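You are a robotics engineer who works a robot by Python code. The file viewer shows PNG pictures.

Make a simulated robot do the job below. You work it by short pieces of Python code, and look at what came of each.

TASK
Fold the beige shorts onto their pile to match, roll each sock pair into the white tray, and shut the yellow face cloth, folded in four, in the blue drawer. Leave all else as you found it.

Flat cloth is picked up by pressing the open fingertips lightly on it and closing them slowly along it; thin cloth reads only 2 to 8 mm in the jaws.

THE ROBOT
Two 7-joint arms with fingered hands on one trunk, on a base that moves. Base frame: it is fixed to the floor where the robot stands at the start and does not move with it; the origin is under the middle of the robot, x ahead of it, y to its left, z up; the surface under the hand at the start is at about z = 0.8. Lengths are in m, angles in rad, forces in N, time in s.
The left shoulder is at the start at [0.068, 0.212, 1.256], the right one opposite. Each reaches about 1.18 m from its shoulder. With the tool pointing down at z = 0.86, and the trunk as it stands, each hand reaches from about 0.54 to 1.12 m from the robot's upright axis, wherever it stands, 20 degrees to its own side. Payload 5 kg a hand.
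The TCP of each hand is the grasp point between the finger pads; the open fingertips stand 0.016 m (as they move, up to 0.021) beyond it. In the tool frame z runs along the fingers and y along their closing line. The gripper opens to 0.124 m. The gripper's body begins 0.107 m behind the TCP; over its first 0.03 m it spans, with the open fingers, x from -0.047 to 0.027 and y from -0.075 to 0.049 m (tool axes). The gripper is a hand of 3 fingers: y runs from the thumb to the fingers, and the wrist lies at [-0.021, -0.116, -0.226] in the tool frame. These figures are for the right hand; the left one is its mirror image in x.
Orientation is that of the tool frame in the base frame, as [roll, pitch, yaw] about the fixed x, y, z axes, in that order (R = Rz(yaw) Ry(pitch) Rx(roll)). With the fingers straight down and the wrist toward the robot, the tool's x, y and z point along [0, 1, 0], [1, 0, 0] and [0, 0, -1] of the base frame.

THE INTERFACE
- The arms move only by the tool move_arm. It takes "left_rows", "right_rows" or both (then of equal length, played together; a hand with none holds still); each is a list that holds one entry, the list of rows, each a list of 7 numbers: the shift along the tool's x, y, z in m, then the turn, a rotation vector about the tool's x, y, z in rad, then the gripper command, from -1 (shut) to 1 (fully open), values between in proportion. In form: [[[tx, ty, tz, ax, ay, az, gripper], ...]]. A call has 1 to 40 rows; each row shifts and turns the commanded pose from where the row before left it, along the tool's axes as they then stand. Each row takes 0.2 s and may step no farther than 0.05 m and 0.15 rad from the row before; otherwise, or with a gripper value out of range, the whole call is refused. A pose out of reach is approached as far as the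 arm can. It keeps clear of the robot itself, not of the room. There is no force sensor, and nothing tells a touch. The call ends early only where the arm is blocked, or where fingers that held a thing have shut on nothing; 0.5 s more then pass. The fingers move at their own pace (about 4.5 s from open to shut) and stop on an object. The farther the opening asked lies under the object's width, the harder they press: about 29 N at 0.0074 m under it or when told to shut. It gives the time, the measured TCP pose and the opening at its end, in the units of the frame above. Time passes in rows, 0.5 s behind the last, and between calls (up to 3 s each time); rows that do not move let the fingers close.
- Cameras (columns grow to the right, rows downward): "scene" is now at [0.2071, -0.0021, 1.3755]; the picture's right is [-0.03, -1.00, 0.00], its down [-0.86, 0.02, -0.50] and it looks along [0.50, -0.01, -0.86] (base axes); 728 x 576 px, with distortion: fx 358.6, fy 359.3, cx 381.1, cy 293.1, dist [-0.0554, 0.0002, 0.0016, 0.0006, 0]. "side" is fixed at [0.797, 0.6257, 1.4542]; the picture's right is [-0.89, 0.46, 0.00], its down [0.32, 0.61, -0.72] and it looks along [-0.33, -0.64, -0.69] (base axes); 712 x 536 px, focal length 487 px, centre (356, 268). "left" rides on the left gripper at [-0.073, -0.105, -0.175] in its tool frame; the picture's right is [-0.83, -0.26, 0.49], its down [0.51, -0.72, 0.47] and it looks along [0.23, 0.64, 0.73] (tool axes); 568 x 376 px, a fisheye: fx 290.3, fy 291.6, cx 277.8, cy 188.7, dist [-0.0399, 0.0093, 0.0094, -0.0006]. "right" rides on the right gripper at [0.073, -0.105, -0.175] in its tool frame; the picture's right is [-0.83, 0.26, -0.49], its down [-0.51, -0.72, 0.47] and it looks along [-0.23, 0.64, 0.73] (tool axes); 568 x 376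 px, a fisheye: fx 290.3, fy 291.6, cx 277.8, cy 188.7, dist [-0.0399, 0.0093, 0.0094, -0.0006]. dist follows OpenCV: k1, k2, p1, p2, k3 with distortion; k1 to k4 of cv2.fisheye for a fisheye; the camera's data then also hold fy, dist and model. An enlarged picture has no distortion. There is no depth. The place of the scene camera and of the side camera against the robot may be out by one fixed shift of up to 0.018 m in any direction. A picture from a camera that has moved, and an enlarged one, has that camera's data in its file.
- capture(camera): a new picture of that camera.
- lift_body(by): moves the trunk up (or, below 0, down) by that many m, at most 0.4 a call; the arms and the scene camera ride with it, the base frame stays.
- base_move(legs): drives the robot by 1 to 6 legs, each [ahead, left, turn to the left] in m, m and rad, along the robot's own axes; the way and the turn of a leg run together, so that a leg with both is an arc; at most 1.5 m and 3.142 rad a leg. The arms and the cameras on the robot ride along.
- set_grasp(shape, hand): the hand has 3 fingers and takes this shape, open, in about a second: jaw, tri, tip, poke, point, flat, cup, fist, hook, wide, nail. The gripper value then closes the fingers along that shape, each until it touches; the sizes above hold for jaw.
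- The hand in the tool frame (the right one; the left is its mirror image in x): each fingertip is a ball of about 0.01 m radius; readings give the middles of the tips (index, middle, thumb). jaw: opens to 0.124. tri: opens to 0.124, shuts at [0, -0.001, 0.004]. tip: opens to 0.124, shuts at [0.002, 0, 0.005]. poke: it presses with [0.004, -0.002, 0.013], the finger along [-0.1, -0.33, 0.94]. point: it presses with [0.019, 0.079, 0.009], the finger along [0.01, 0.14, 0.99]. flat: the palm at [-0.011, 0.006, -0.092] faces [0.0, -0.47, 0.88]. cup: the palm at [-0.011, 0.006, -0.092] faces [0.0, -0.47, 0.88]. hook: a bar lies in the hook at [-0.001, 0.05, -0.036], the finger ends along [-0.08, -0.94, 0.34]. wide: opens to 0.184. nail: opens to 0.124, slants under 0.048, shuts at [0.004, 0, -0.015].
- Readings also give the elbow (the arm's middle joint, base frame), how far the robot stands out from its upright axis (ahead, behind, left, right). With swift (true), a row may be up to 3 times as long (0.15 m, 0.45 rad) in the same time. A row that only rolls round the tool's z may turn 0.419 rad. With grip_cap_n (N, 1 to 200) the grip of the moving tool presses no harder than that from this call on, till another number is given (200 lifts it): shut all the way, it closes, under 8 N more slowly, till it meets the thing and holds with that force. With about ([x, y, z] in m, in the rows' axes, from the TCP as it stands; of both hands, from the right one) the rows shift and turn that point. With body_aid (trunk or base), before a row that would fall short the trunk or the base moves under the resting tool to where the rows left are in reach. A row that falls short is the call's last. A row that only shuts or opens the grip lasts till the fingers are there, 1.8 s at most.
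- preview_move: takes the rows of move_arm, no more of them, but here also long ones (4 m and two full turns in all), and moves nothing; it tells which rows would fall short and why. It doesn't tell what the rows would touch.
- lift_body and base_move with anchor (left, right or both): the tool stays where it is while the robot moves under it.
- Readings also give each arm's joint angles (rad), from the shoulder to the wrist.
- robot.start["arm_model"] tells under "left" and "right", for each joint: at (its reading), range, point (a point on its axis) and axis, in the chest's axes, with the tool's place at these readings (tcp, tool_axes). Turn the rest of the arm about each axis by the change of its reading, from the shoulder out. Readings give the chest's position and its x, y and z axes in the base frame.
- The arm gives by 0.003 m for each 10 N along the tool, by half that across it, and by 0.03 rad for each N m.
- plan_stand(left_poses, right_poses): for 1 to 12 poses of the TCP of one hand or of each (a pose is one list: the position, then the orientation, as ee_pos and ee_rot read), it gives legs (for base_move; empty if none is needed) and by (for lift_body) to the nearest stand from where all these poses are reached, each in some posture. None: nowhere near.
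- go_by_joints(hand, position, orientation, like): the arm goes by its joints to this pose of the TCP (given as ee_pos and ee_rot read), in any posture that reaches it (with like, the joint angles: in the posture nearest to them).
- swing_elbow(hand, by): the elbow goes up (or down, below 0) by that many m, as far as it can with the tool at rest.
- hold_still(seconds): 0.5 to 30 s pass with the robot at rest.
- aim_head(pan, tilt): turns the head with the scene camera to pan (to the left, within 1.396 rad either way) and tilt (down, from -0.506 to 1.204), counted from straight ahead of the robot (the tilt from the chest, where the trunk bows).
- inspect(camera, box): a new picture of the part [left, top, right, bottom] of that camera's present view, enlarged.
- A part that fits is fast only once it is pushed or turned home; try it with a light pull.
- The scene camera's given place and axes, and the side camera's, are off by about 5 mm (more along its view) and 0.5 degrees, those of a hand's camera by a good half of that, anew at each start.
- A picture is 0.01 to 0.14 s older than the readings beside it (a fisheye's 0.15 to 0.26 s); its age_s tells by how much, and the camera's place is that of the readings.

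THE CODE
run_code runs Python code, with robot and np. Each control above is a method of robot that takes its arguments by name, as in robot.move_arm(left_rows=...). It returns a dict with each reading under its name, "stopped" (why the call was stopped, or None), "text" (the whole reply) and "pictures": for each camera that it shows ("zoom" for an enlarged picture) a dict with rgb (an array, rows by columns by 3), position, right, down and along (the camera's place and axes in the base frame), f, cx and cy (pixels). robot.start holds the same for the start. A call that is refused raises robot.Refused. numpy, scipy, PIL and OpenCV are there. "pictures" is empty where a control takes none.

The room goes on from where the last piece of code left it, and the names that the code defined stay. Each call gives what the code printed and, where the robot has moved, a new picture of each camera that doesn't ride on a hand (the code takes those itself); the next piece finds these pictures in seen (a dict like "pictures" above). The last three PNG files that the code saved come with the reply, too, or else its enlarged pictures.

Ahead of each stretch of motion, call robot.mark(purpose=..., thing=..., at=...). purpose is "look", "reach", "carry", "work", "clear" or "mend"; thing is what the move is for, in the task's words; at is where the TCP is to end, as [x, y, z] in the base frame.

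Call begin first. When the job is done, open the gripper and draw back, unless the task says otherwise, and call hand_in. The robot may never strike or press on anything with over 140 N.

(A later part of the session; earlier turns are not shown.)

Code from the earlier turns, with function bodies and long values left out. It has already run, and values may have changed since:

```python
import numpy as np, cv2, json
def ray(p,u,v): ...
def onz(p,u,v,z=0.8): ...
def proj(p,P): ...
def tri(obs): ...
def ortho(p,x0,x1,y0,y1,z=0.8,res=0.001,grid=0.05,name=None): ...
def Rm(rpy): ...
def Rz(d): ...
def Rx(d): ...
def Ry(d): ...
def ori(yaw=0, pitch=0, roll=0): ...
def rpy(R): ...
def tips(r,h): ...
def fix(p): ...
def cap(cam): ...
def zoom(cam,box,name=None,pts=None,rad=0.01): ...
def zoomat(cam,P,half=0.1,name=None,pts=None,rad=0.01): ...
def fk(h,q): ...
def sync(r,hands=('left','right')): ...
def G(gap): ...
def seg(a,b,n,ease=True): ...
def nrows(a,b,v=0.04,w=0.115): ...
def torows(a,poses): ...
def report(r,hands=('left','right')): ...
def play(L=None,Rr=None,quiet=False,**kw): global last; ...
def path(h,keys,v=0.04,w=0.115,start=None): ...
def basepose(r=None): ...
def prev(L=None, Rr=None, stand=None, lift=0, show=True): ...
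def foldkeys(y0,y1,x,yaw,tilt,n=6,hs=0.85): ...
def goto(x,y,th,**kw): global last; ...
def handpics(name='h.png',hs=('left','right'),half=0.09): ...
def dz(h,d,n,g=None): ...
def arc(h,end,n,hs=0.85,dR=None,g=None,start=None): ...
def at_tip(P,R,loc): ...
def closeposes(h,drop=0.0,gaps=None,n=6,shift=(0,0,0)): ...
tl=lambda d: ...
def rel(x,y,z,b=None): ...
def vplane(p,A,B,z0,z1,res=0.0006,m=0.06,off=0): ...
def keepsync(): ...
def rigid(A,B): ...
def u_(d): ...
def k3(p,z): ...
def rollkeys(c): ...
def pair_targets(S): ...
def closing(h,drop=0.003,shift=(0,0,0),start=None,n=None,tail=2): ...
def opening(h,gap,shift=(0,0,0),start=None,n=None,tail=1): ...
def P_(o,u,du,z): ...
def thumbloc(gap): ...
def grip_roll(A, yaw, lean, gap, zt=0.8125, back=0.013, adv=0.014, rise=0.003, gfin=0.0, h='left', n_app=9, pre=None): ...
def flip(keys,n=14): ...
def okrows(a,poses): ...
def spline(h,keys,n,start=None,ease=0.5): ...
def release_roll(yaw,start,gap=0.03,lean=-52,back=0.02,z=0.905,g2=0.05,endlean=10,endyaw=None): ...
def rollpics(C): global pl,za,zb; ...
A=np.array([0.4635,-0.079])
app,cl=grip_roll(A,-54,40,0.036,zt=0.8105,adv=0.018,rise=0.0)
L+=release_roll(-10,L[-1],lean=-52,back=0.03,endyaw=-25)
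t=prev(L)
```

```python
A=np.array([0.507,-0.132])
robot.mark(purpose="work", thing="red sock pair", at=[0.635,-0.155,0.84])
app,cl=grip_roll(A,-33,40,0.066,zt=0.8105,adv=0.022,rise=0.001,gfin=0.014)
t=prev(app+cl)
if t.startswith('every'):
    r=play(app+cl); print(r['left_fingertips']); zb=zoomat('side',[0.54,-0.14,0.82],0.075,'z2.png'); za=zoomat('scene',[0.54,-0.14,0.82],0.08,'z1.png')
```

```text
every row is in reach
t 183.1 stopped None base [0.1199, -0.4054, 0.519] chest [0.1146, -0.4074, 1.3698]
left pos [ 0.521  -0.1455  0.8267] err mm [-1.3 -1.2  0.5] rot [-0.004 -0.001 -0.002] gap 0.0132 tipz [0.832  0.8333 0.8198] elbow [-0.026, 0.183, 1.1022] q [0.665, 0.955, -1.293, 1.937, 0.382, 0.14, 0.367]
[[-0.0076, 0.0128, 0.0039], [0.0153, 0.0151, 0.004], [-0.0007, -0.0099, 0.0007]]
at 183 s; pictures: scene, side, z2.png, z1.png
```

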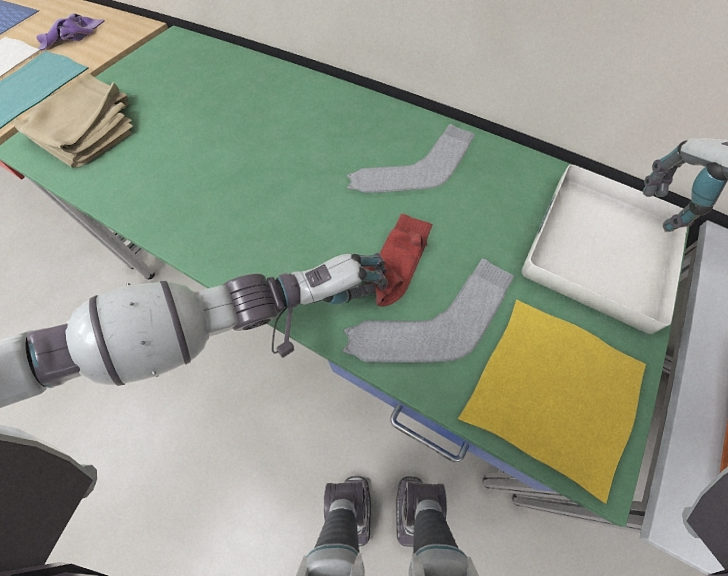

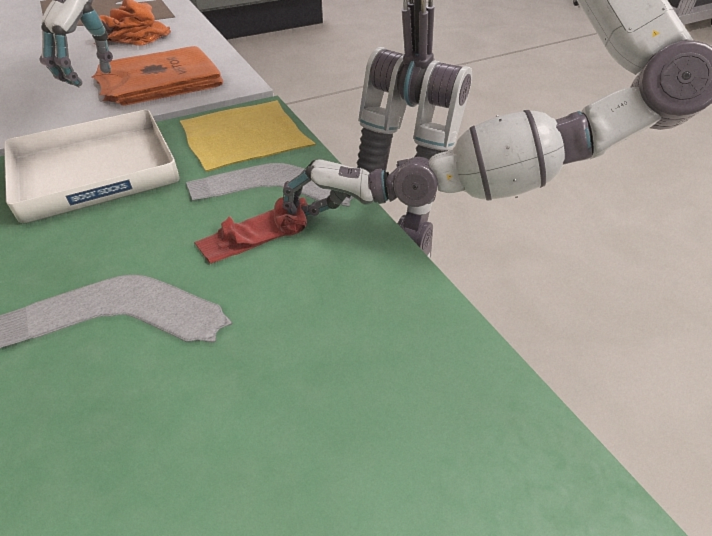

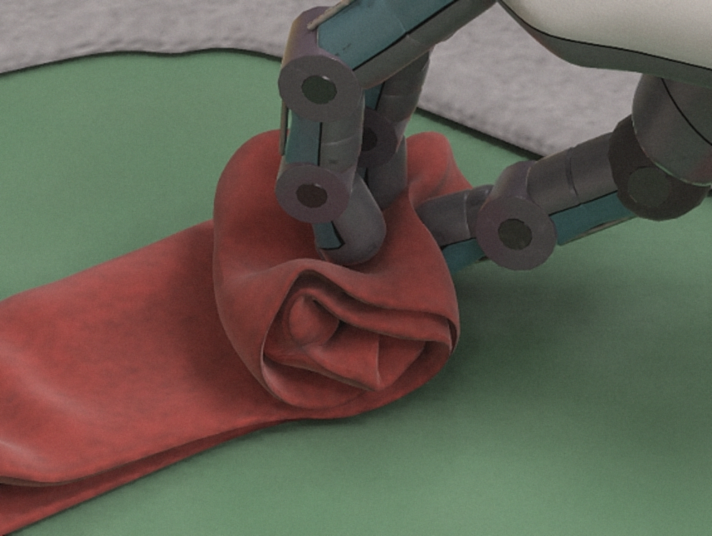

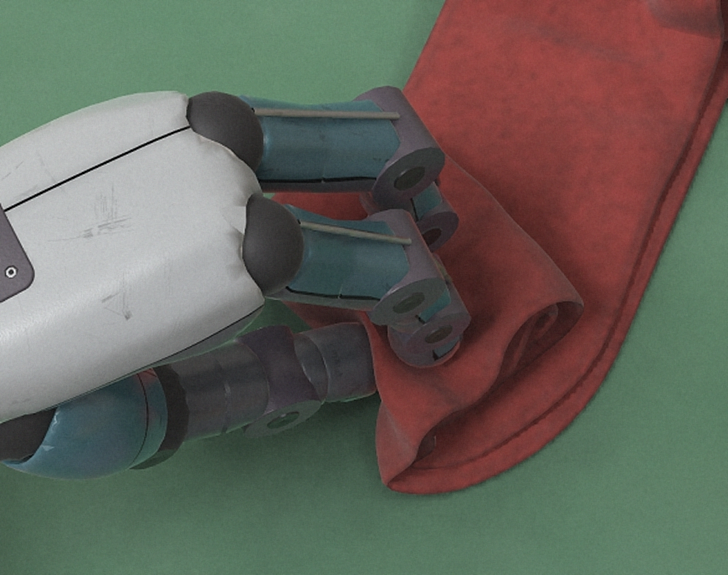

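```python
g=G(0.008)
L=flip([([0.529,-0.149,0.846],ori(-30,18),g,0.22),([0.556,-0.157,0.868],ori(-18,-14),None,0.52),([0.596,-0.159,0.864],ori(-3,-40),None,0.8),([0.634,-0.155,0.842],ori(10,-52),None,1)],16)
t=prev(L)
if t.startswith('every'):
    r=play(L); zb=zoomat('side',[0.61,-0.15,0.82],0.075,'z2.png'); za=zoomat('scene',[0.61,-0.15,0.82],0.09,'z1.png'); handpics(hs=('left',),half=0.08)
```

```text
every row is in reach
t 186.9 stopped None base [0.1199, -0.4054, 0.519] chest [0.1151, -0.4073, 1.3697]
left pos [ 0.6333 -0.1566  0.8426] err mm [-0.7 -1.6  0.6] rot [-0.003 -0.    -0.001] gap 0.006 tipz [0.8308 0.8292 0.8516] elbow [0.343, 0.0769, 1.1509] q [1.267, 0.276, -1.466, 1.319, 1.299, -1.625, 0.7]
at 187 s; pictures: scene, side, z2.png, z1.png, h.png
```

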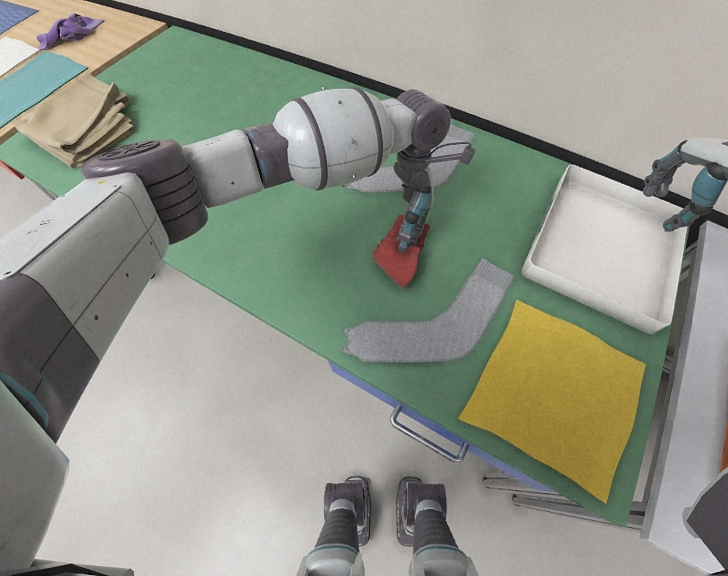

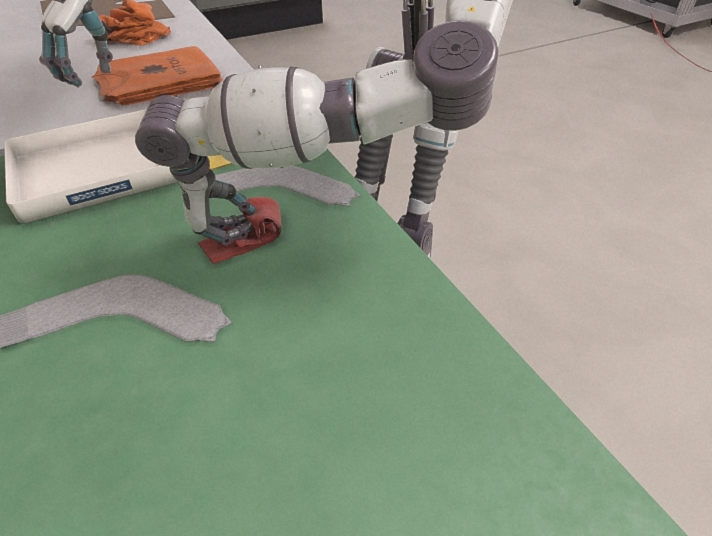

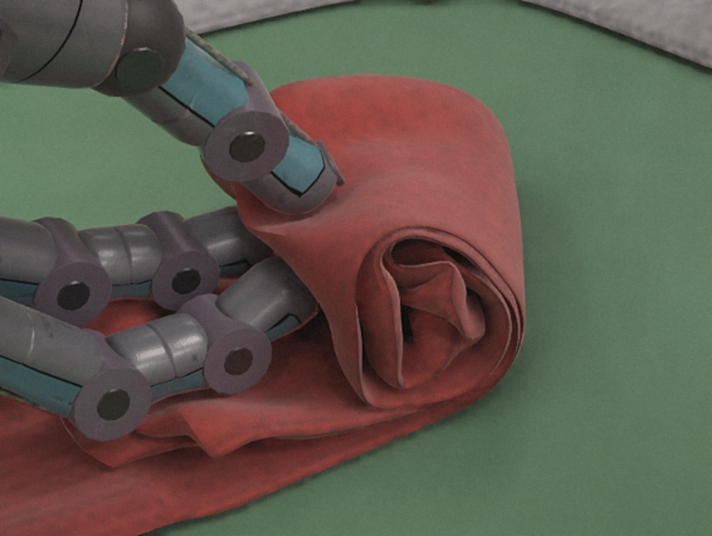

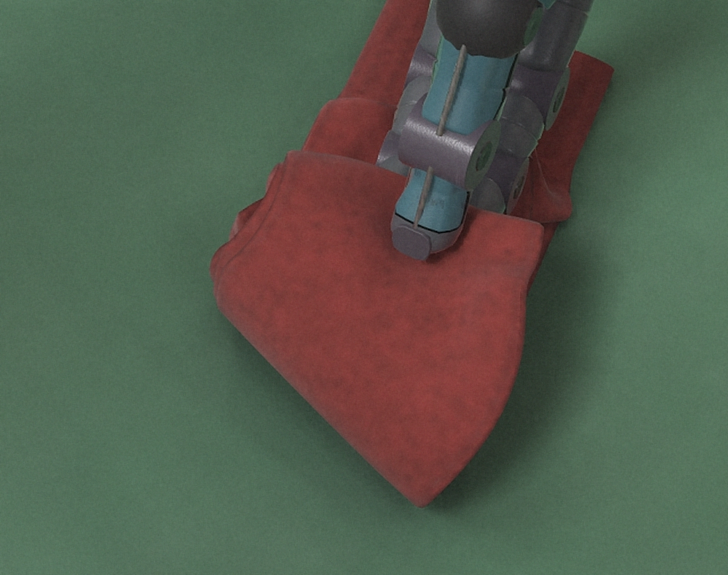

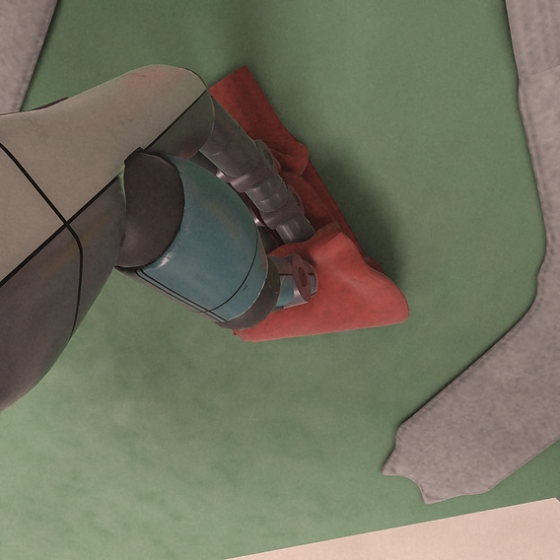

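```python
L=path('left',[([0.641,-0.154,0.839],ori(10,-52),None,2)])
L+=release_roll(10,L[-1],lean=-52,back=0.04,endyaw=-10,z=0.915,g2=0.06)
t=prev(L)
if t.startswith('every'):
    r=play(L); rollpics([0.6,-0.15,0.82])
```

```text
every row is in reach
t 191.4 stopped None base [0.1199, -0.4054, 0.519] chest [0.114, -0.4074, 1.3702]
left pos [ 0.6007 -0.1613  0.9161] err mm [-0.9 -0.4  1.1] rot [ 0.007 -0.003 -0.002] gap 0.0584 tipz [0.9179 0.9183 0.9046] elbow [0.1431, 0.199, 1.1522] q [1.126, 0.754, -1.47, 2.145, 0.4, -0.941, 0.895]
at 191 s; pictures: scene, side, z2.png, o.png
```

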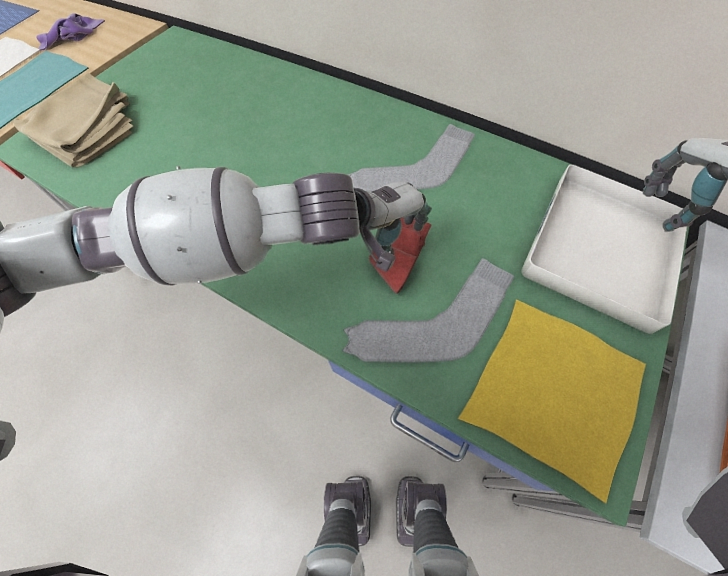

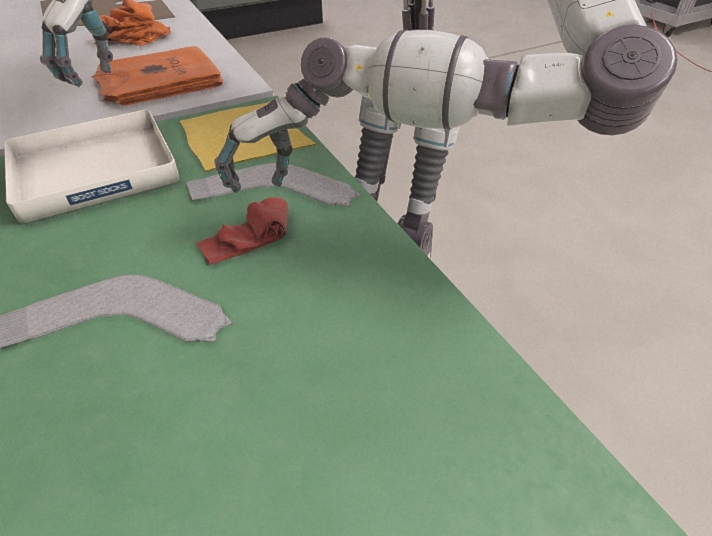

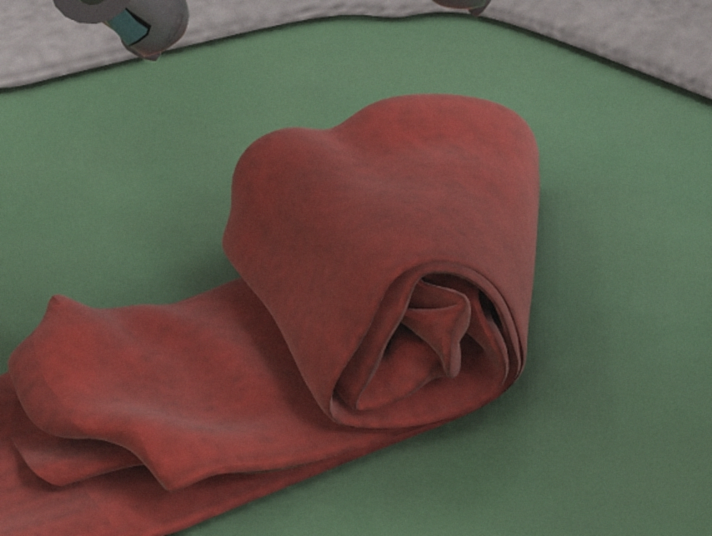

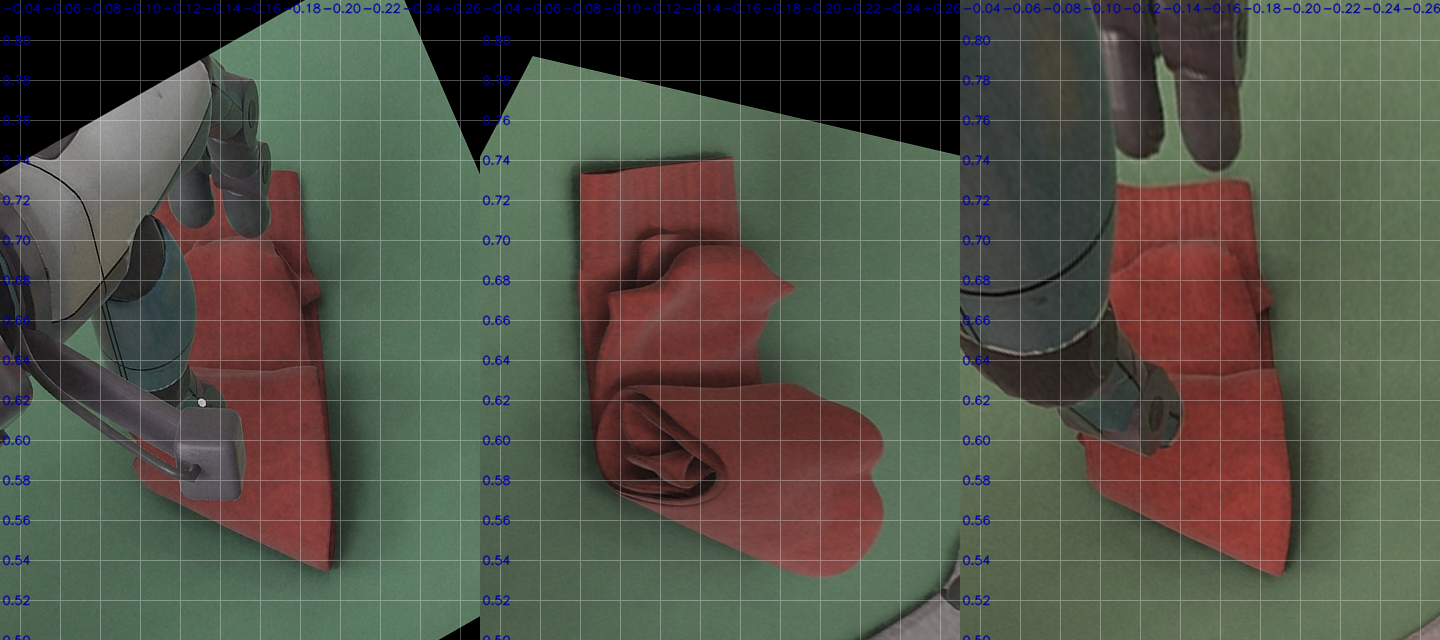

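```python
A=np.array([0.552,-0.147])
robot.mark(purpose="work", thing="red sock pair", at=[0.70,-0.143,0.845])
app,cl=grip_roll(A,-12,38,0.074,zt=0.8115,adv=0.026,rise=0.003,gfin=0.016)
g=G(0.012)
L=spline('left',[([0.585,-0.153,0.852],ori(-10,16),g,0.22),([0.617,-0.152,0.874],ori(-3,-14),None,0.52),([0.661,-0.147,0.870],ori(5,-38),None,0.8),([0.703,-0.141,0.846],ori(10,-50),None,1)],16,start=cl[-1])
t=prev(app+cl); t2=prev([app[-1]]+L)
if t.startswith('every') and t2.startswith('every'):
    r=play(app+cl); print(r['left_fingertips']); zb=zoomat('side',[0.6,-0.14,0.82],0.075,'z2.png'); za=zoomat('scene',[0.6,-0.14,0.82],0.08,'z1.png')
```

```text
every row is in reach
every row is in reach
t 196.1 stopped None base [0.1199, -0.4054, 0.519] chest [0.1144, -0.4074, 1.3699]
left pos [ 0.5751 -0.1554  0.8299] err mm [-0.7 -1.3  0.5] rot [-0.001 -0.     0.003] gap 0.0148 tipz [0.8342 0.8357 0.8187] elbow [-0.0221, 0.127, 1.032] q [0.497, 0.798, -1.122, 2.009, -0.609, -0.367, 1.307]
[[-0.008, 0.0121, 0.004], [0.0149, 0.014, 0.0036], [-0.0005, -0.0153, 0.0022]]
at 196 s; pictures: scene, side, z2.png, z1.png
```

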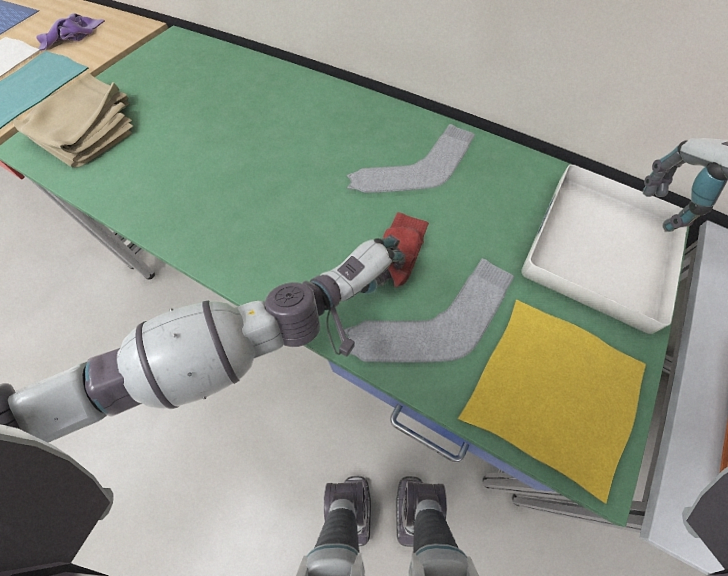

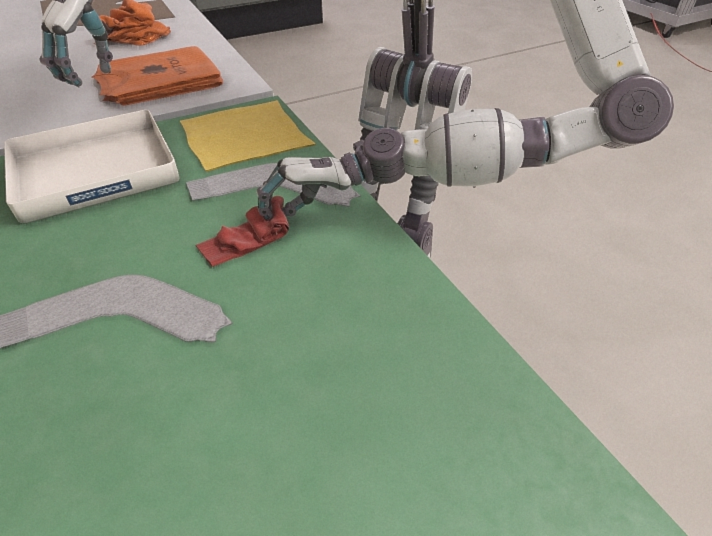

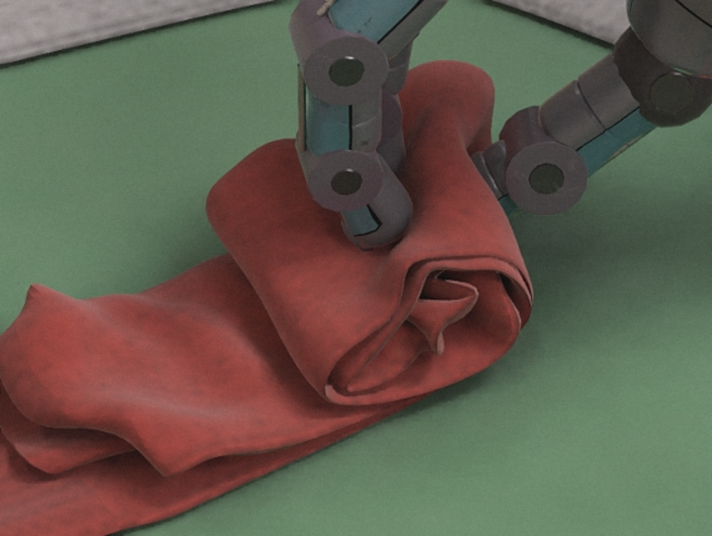

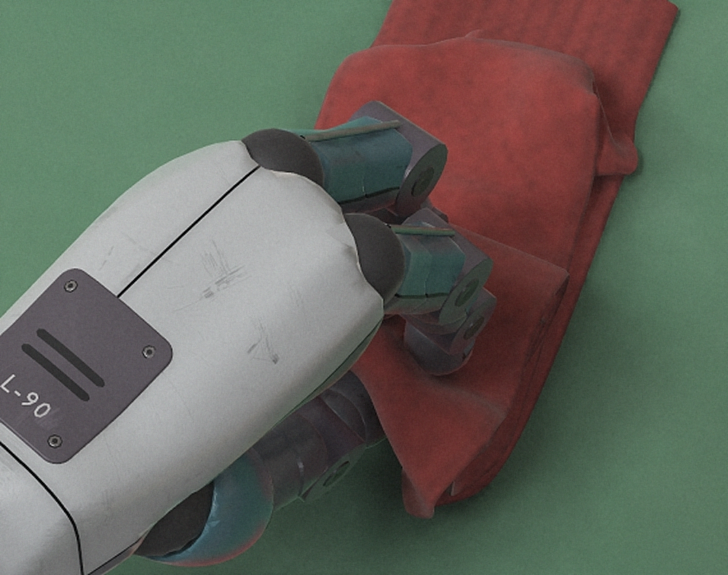

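```python
g=G(0.010)
L=spline('left',[([0.585,-0.153,0.852],ori(-9,16),g,0.22),([0.617,-0.150,0.875],ori(0,-14),None,0.52),([0.661,-0.143,0.872],ori(9,-38),None,0.8),([0.705,-0.134,0.848],ori(15,-50),None,1)],16)
t=prev(L)
if t.startswith('every'):
    r=play(L); zb=zoomat('side',[0.68,-0.14,0.82],0.08,'z2.png'); za=zoomat('scene',[0.68,-0.14,0.82],0.09,'z1.png'); handpics(hs=('left',),half=0.08)
```

```text
every row is in reach
t 199.8 stopped None base [0.1199, -0.4054, 0.519] chest [0.1144, -0.4075, 1.3702]
left pos [ 0.7046 -0.1346  0.8493] err mm [-0.4 -0.6  1.3] rot [-0.001 -0.001  0.002] gap 0.0048 tipz [0.8376 0.8366 0.8602] elbow [0.3809, 0.0461, 1.175] q [1.328, 0.18, -1.477, 1.075, 1.333, -1.571, 0.644]
at 200 s; pictures: scene, side, z2.png, z1.png, h.png
```

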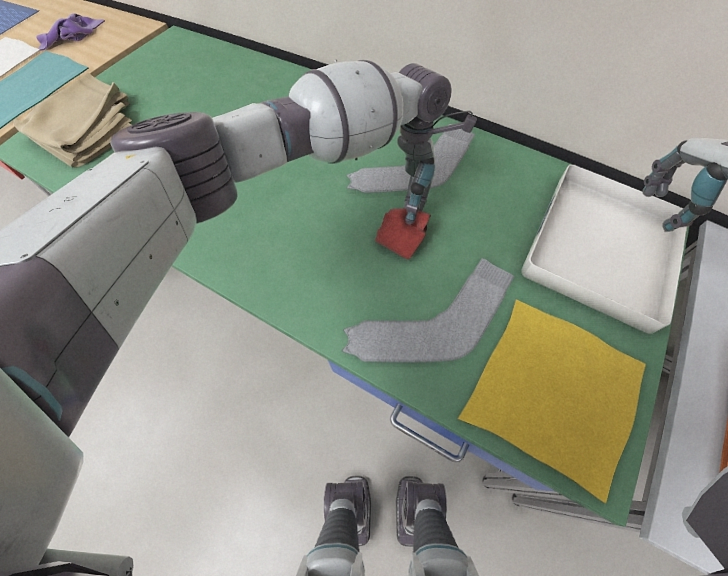

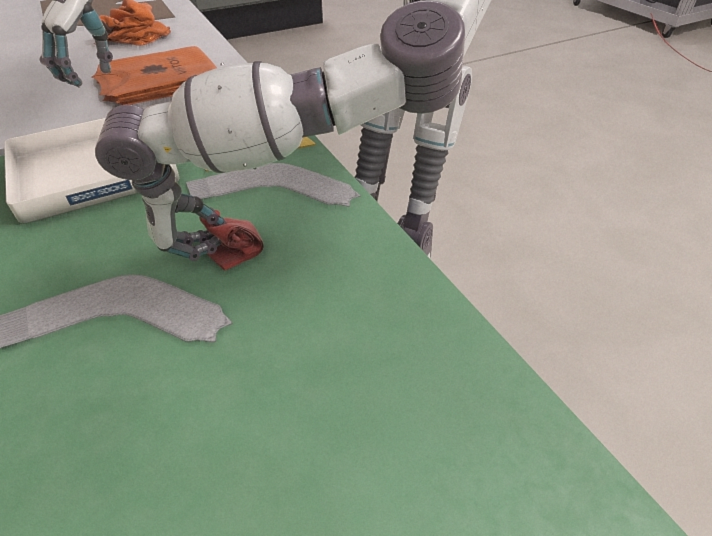

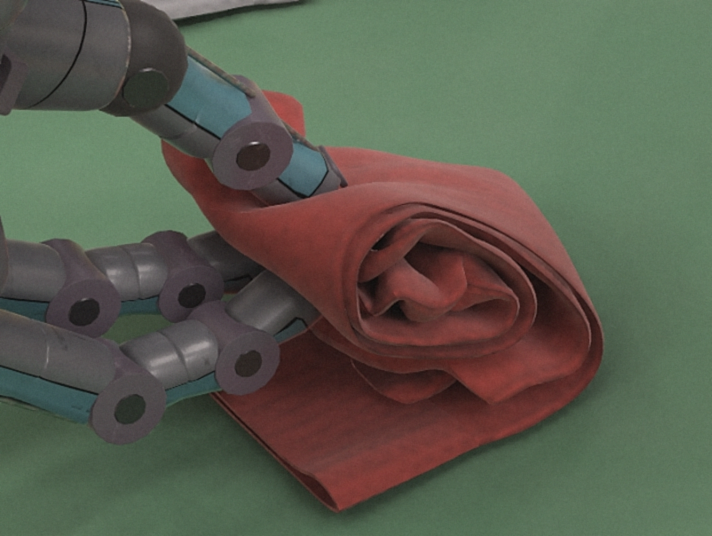

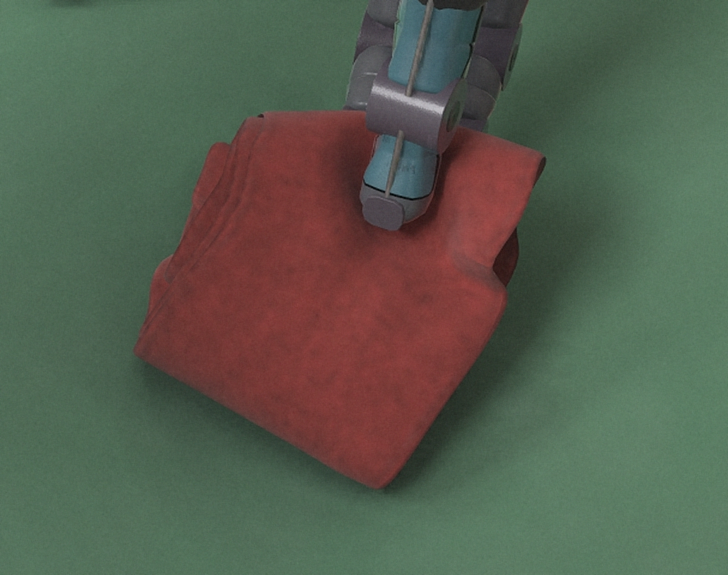

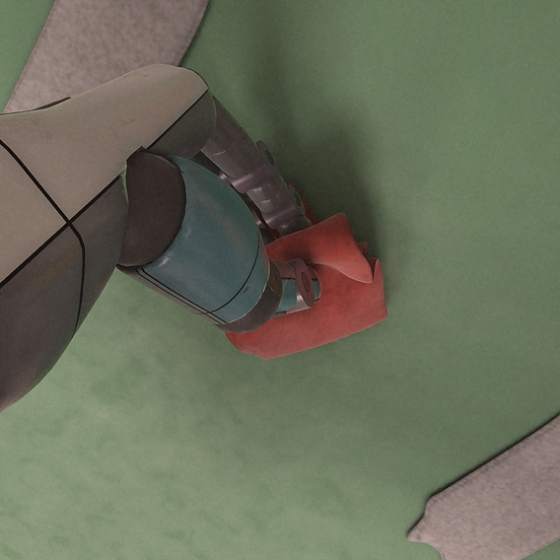

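```python
robot.mark(purpose="clear", thing="red sock pair", at=[0.70,0.14,0.95])
Rf=ori(16,-50); u=u_(16)
L=path('left',[([0.706,-0.122,0.840],Rf,None,3)])
L+=opening('left',0.035,-0.012*Rf[:,1],start=L[-1],tail=0); a_=L[-1]
L+=spline('left',[(a_[0]+0.034*u+[0,0,0.016],None,G(0.045)),(a_[0]+0.04*u+[0,0,0.07],ori(10,-28),G(0.056)),([0.72,0.16,0.96],ori(-56,0),G(0.056))],16,start=a_)
t=prev(L)
if t.startswith('every'):
    r=play(L); rollpics([0.68,-0.13,0.82]); zoomat('scene',[0.68,-0.13,0.82],0.08,'z1.png')
```

```text
every row is in reach
t 205.8 stopped None base [0.1199, -0.4054, 0.519] chest [0.1145, -0.4071, 1.3698]
left pos [0.7191 0.1593 0.96  ] err mm [-0.9 -0.7  0. ] rot [-0.005 -0.004  0.004] gap 0.0536 tipz [0.9553 0.9551 0.9558] elbow [0.2359, 0.1891, 1.2109] q [1.328, 0.609, -1.168, 1.089, 1.796, -1.255, -1.183]
at 206 s; pictures: scene, side, z2.png, o.png, z1.png
```

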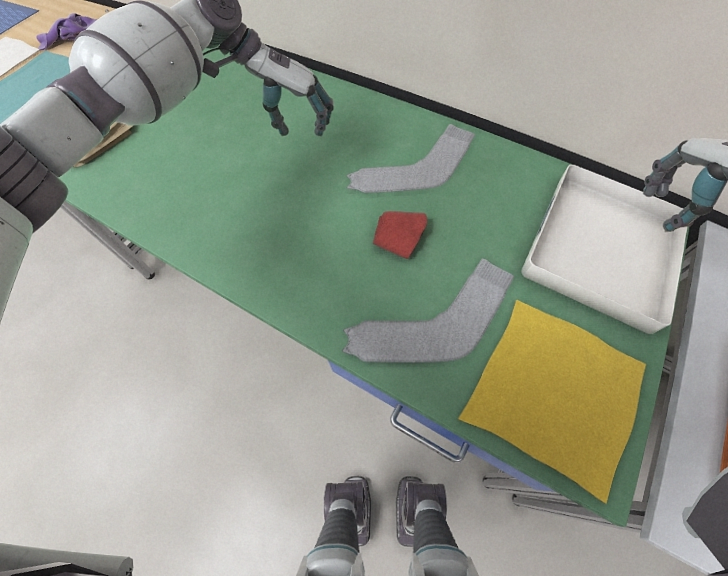

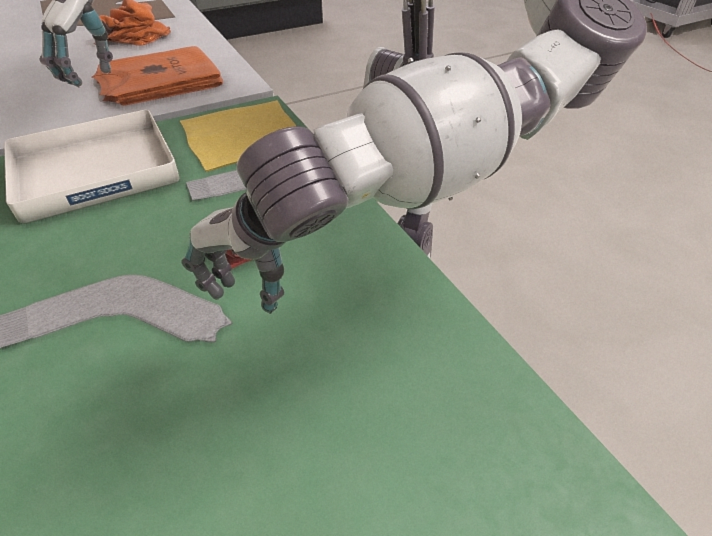

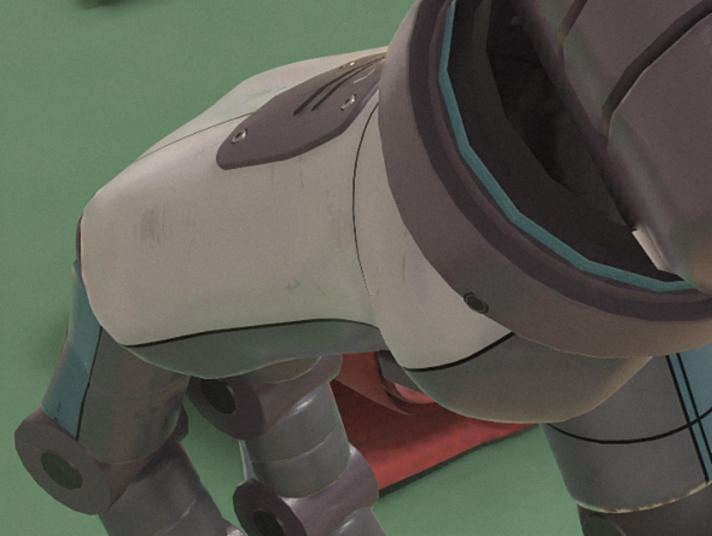

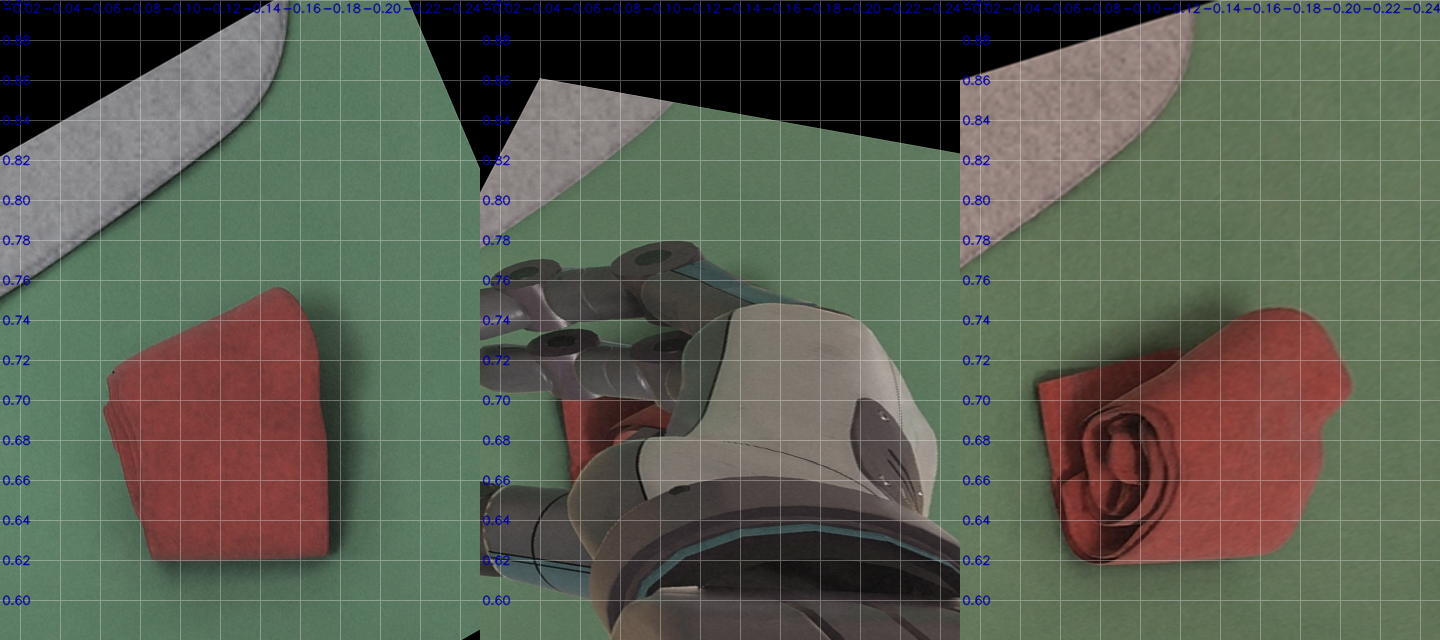

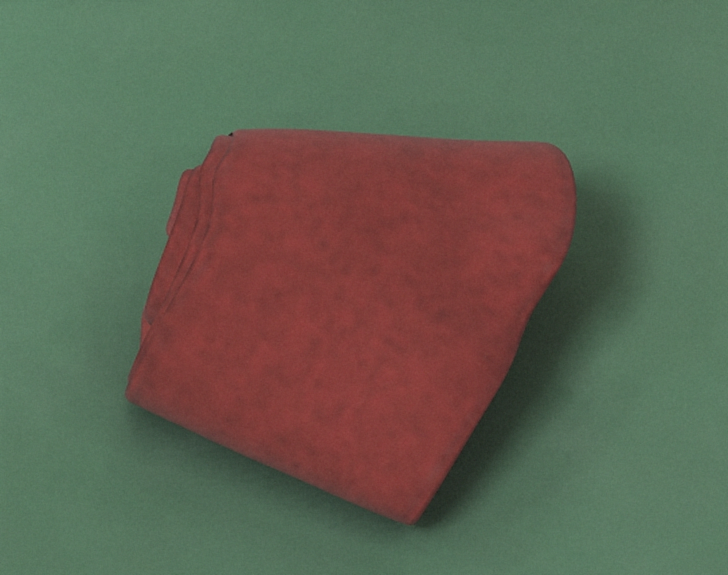

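```python
robot.mark(purpose="reach", thing="red sock pair", at=[0.67,-0.118,0.825])
Rg=ori(8,8); C=np.array([0.672,-0.116,0.8255])
Rr=spline('right',[([0.70,-0.28,0.97],ori(15,4),1.0),(C+[0,-0.005,0.075],Rg,1.0),(C,Rg,1.0)],18)
Rt=[([0.69,-0.13,0.93],ori(8,0)),([0.80,-0.45,0.97],ori(4,-25)),([0.88,-0.61,0.93],ori(0,-40)),([0.865,-0.61,0.84],ori(0,-40))]
t=prev(None,Rr); print(prev(None,[(C,Rg)]+Rt,show=False))
if t.startswith('every'):
    r=play(None,Rr); handpics(hs=('right',),half=0.11); zoomat('left',[0.68,-0.13,0.82],0.09,'z1.png')
```

```text
every row is in reach
every row is in reach
t 210.3 stopped None base [0.1199, -0.4054, 0.519] chest [0.1144, -0.4074, 1.3701]
right pos [ 0.6703 -0.1159  0.8263] err mm [-1.7  0.1  0.8] rot [ 0.    -0.002  0.002] gap 0.1176 tipz [0.8317 0.8314 0.8141] elbow [0.5241, -0.5978, 0.9831] q [0.702, 0.398, -1.047, 1.845, -0.127, -1.627, 1.372]
at 211 s; pictures: scene, side, h.png, z1.png
```

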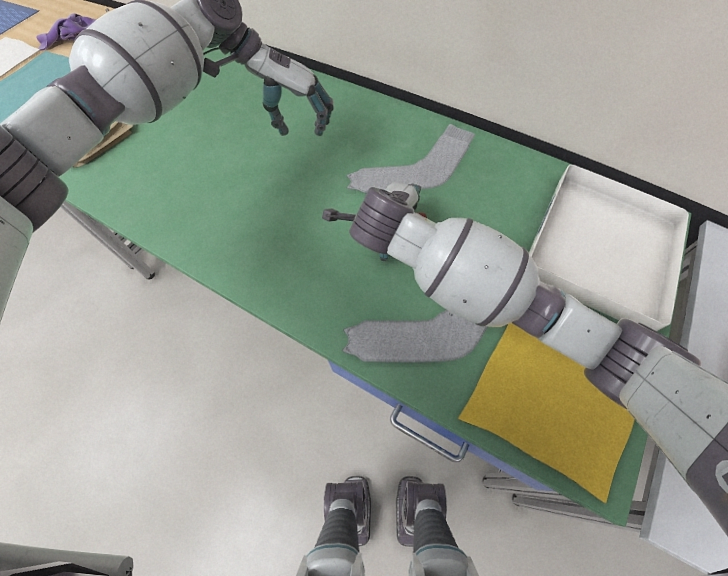

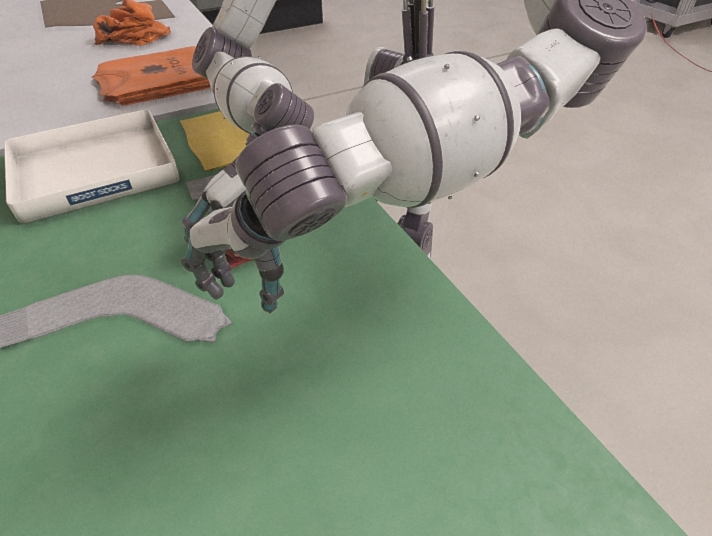

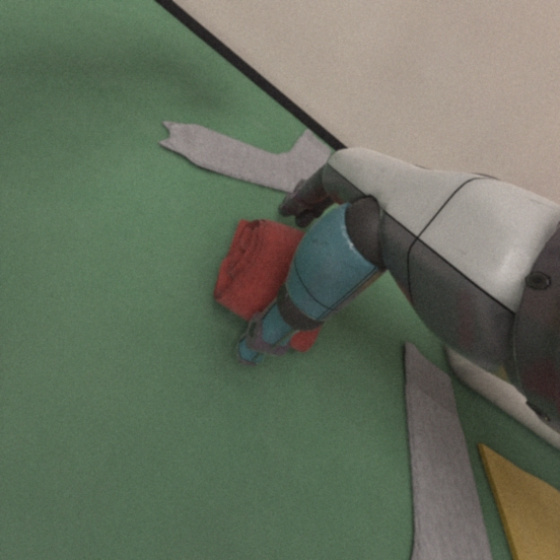

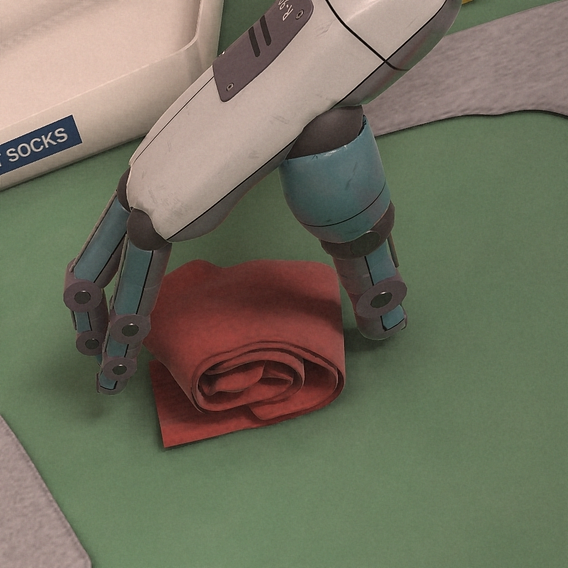

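```python
Rr=[]; n=18
for i in range(n+1):
    s=min(1,(i+1)/n); Rr.append([C+[-0.003*s,0,-0.003*s],Rg,G(0.124+(0.02-0.124)*s)])
r=play(None,Rr); zoomat('left',[0.68,-0.13,0.82],0.08,'z1.png')
robot.mark(purpose="carry", thing="red sock pair", at=[0.865,-0.61,0.84])
Rr=spline('right',[([0.675,-0.118,0.87],ori(8,0),None),([0.69,-0.14,0.93],ori(8,-15),None)],8)
r=play(None,Rr); zoomat('left',[0.68,-0.13,0.90],0.1,'z2.png')
```

```text
t 220.7 stopped None base [0.1199, -0.4054, 0.519] chest [0.1142, -0.4075, 1.3701]
right pos [ 0.6675 -0.1166  0.8253] err mm [-1.5 -0.6  2.8] rot [ 0.    -0.002  0.002] gap 0.02 tipz [0.824  0.8243 0.8216] elbow [0.522, -0.5982, 0.982] q [0.696, 0.396, -1.049, 1.848, -0.131, -1.628, 1.374]
t 222.8 stopped None base [0.1199, -0.4054, 0.519] chest [0.1146, -0.4073, 1.3699]
right pos [ 0.6883 -0.1406  0.9316] err mm [-1.7 -0.6  1.6] rot [-0.003  0.003  0.001] gap 0.0172 tipz [0.9219 0.9215 0.9336] elbow [0.567, -0.5752, 1.0188] q [0.819, 0.389, -0.78, 1.868, 0.387, -1.88, 1.175]
at 223 s; pictures: scene, side, z1.png, z2.png
```

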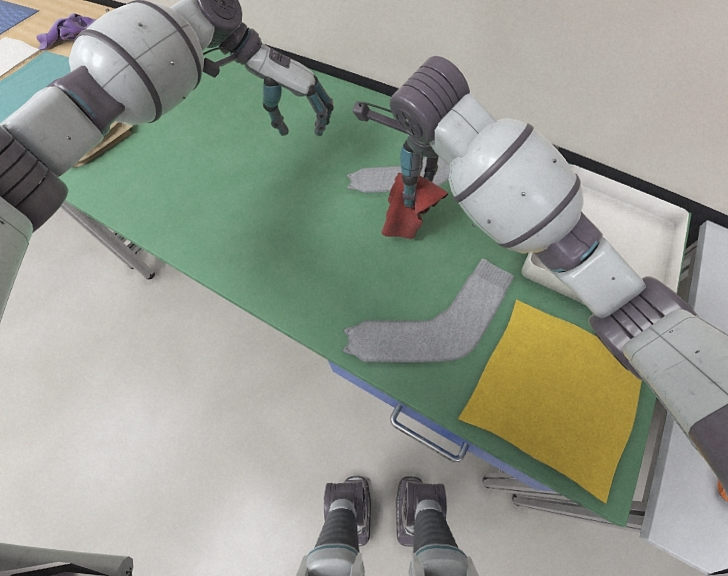

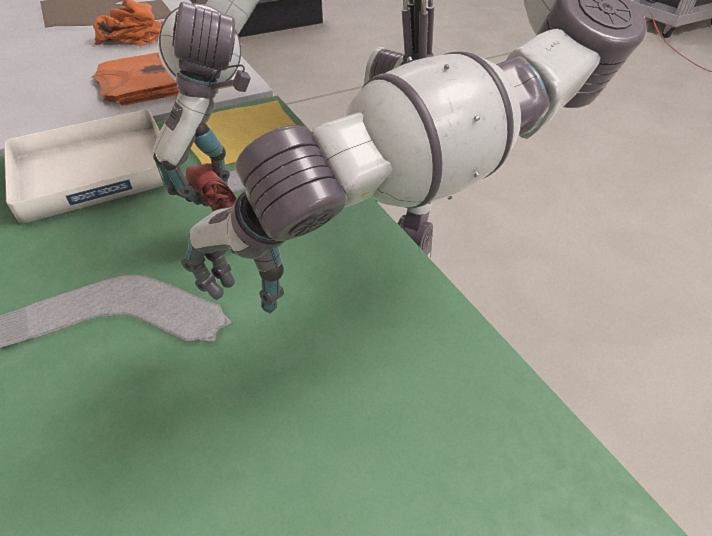

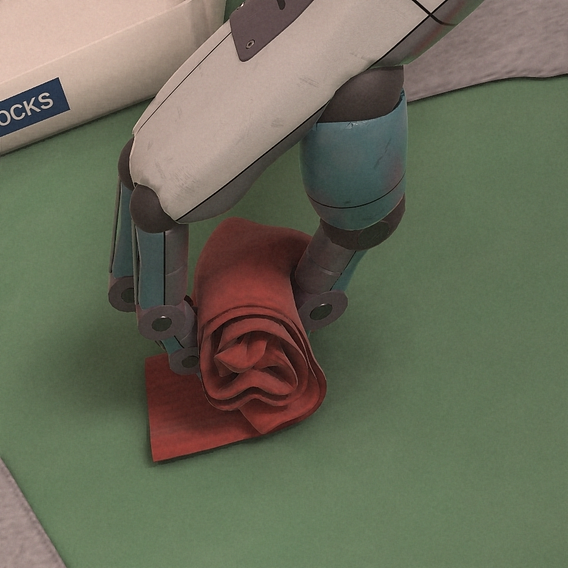

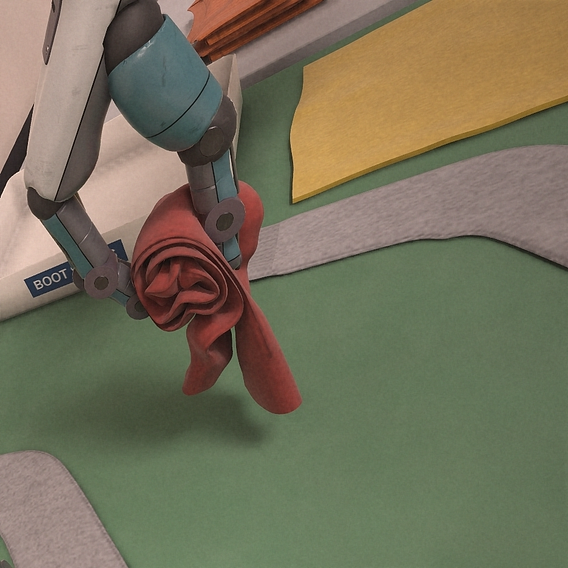

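```python
Rr=spline('right',[([0.76,-0.27,0.985],ori(5,-22),None),([0.89,-0.52,0.98],ori(2,-32),None),([0.945,-0.605,0.915],ori(0,-38),None)],18)
Rr+=spline('right',[([0.925,-0.605,0.885],ori(0,-40),None),([0.885,-0.605,0.86],ori(0,-44),None),([0.855,-0.605,0.843],ori(0,-46),None)],9,start=Rr[-1])
t=prev(None,Rr)
if t.startswith('every'):
    r=play(None,Rr); zoomat('side',[0.86,-0.6,0.84],0.1,'z2.png'); zoomat('left',[0.86,-0.6,0.84],0.12,'z1.png'); handpics(hs=('right',),half=0.11)
```

```text
every row is in reach
t 229.7 stopped None base [0.1199, -0.4054, 0.519] chest [0.1146, -0.4073, 1.3697]
right pos [ 0.8533 -0.6057  0.845 ] err mm [-1.7 -0.7  2. ] rot [-0.002 -0.     0.004] gap 0.0168 tipz [0.8283 0.8275 0.8567] elbow [0.5602, -0.8551, 1.1421] q [0.641, 1.019, -0.532, 1.382, 1.18, -1.609, 0.614]
at 230 s; pictures: scene, side, z2.png, z1.png, h.png
```

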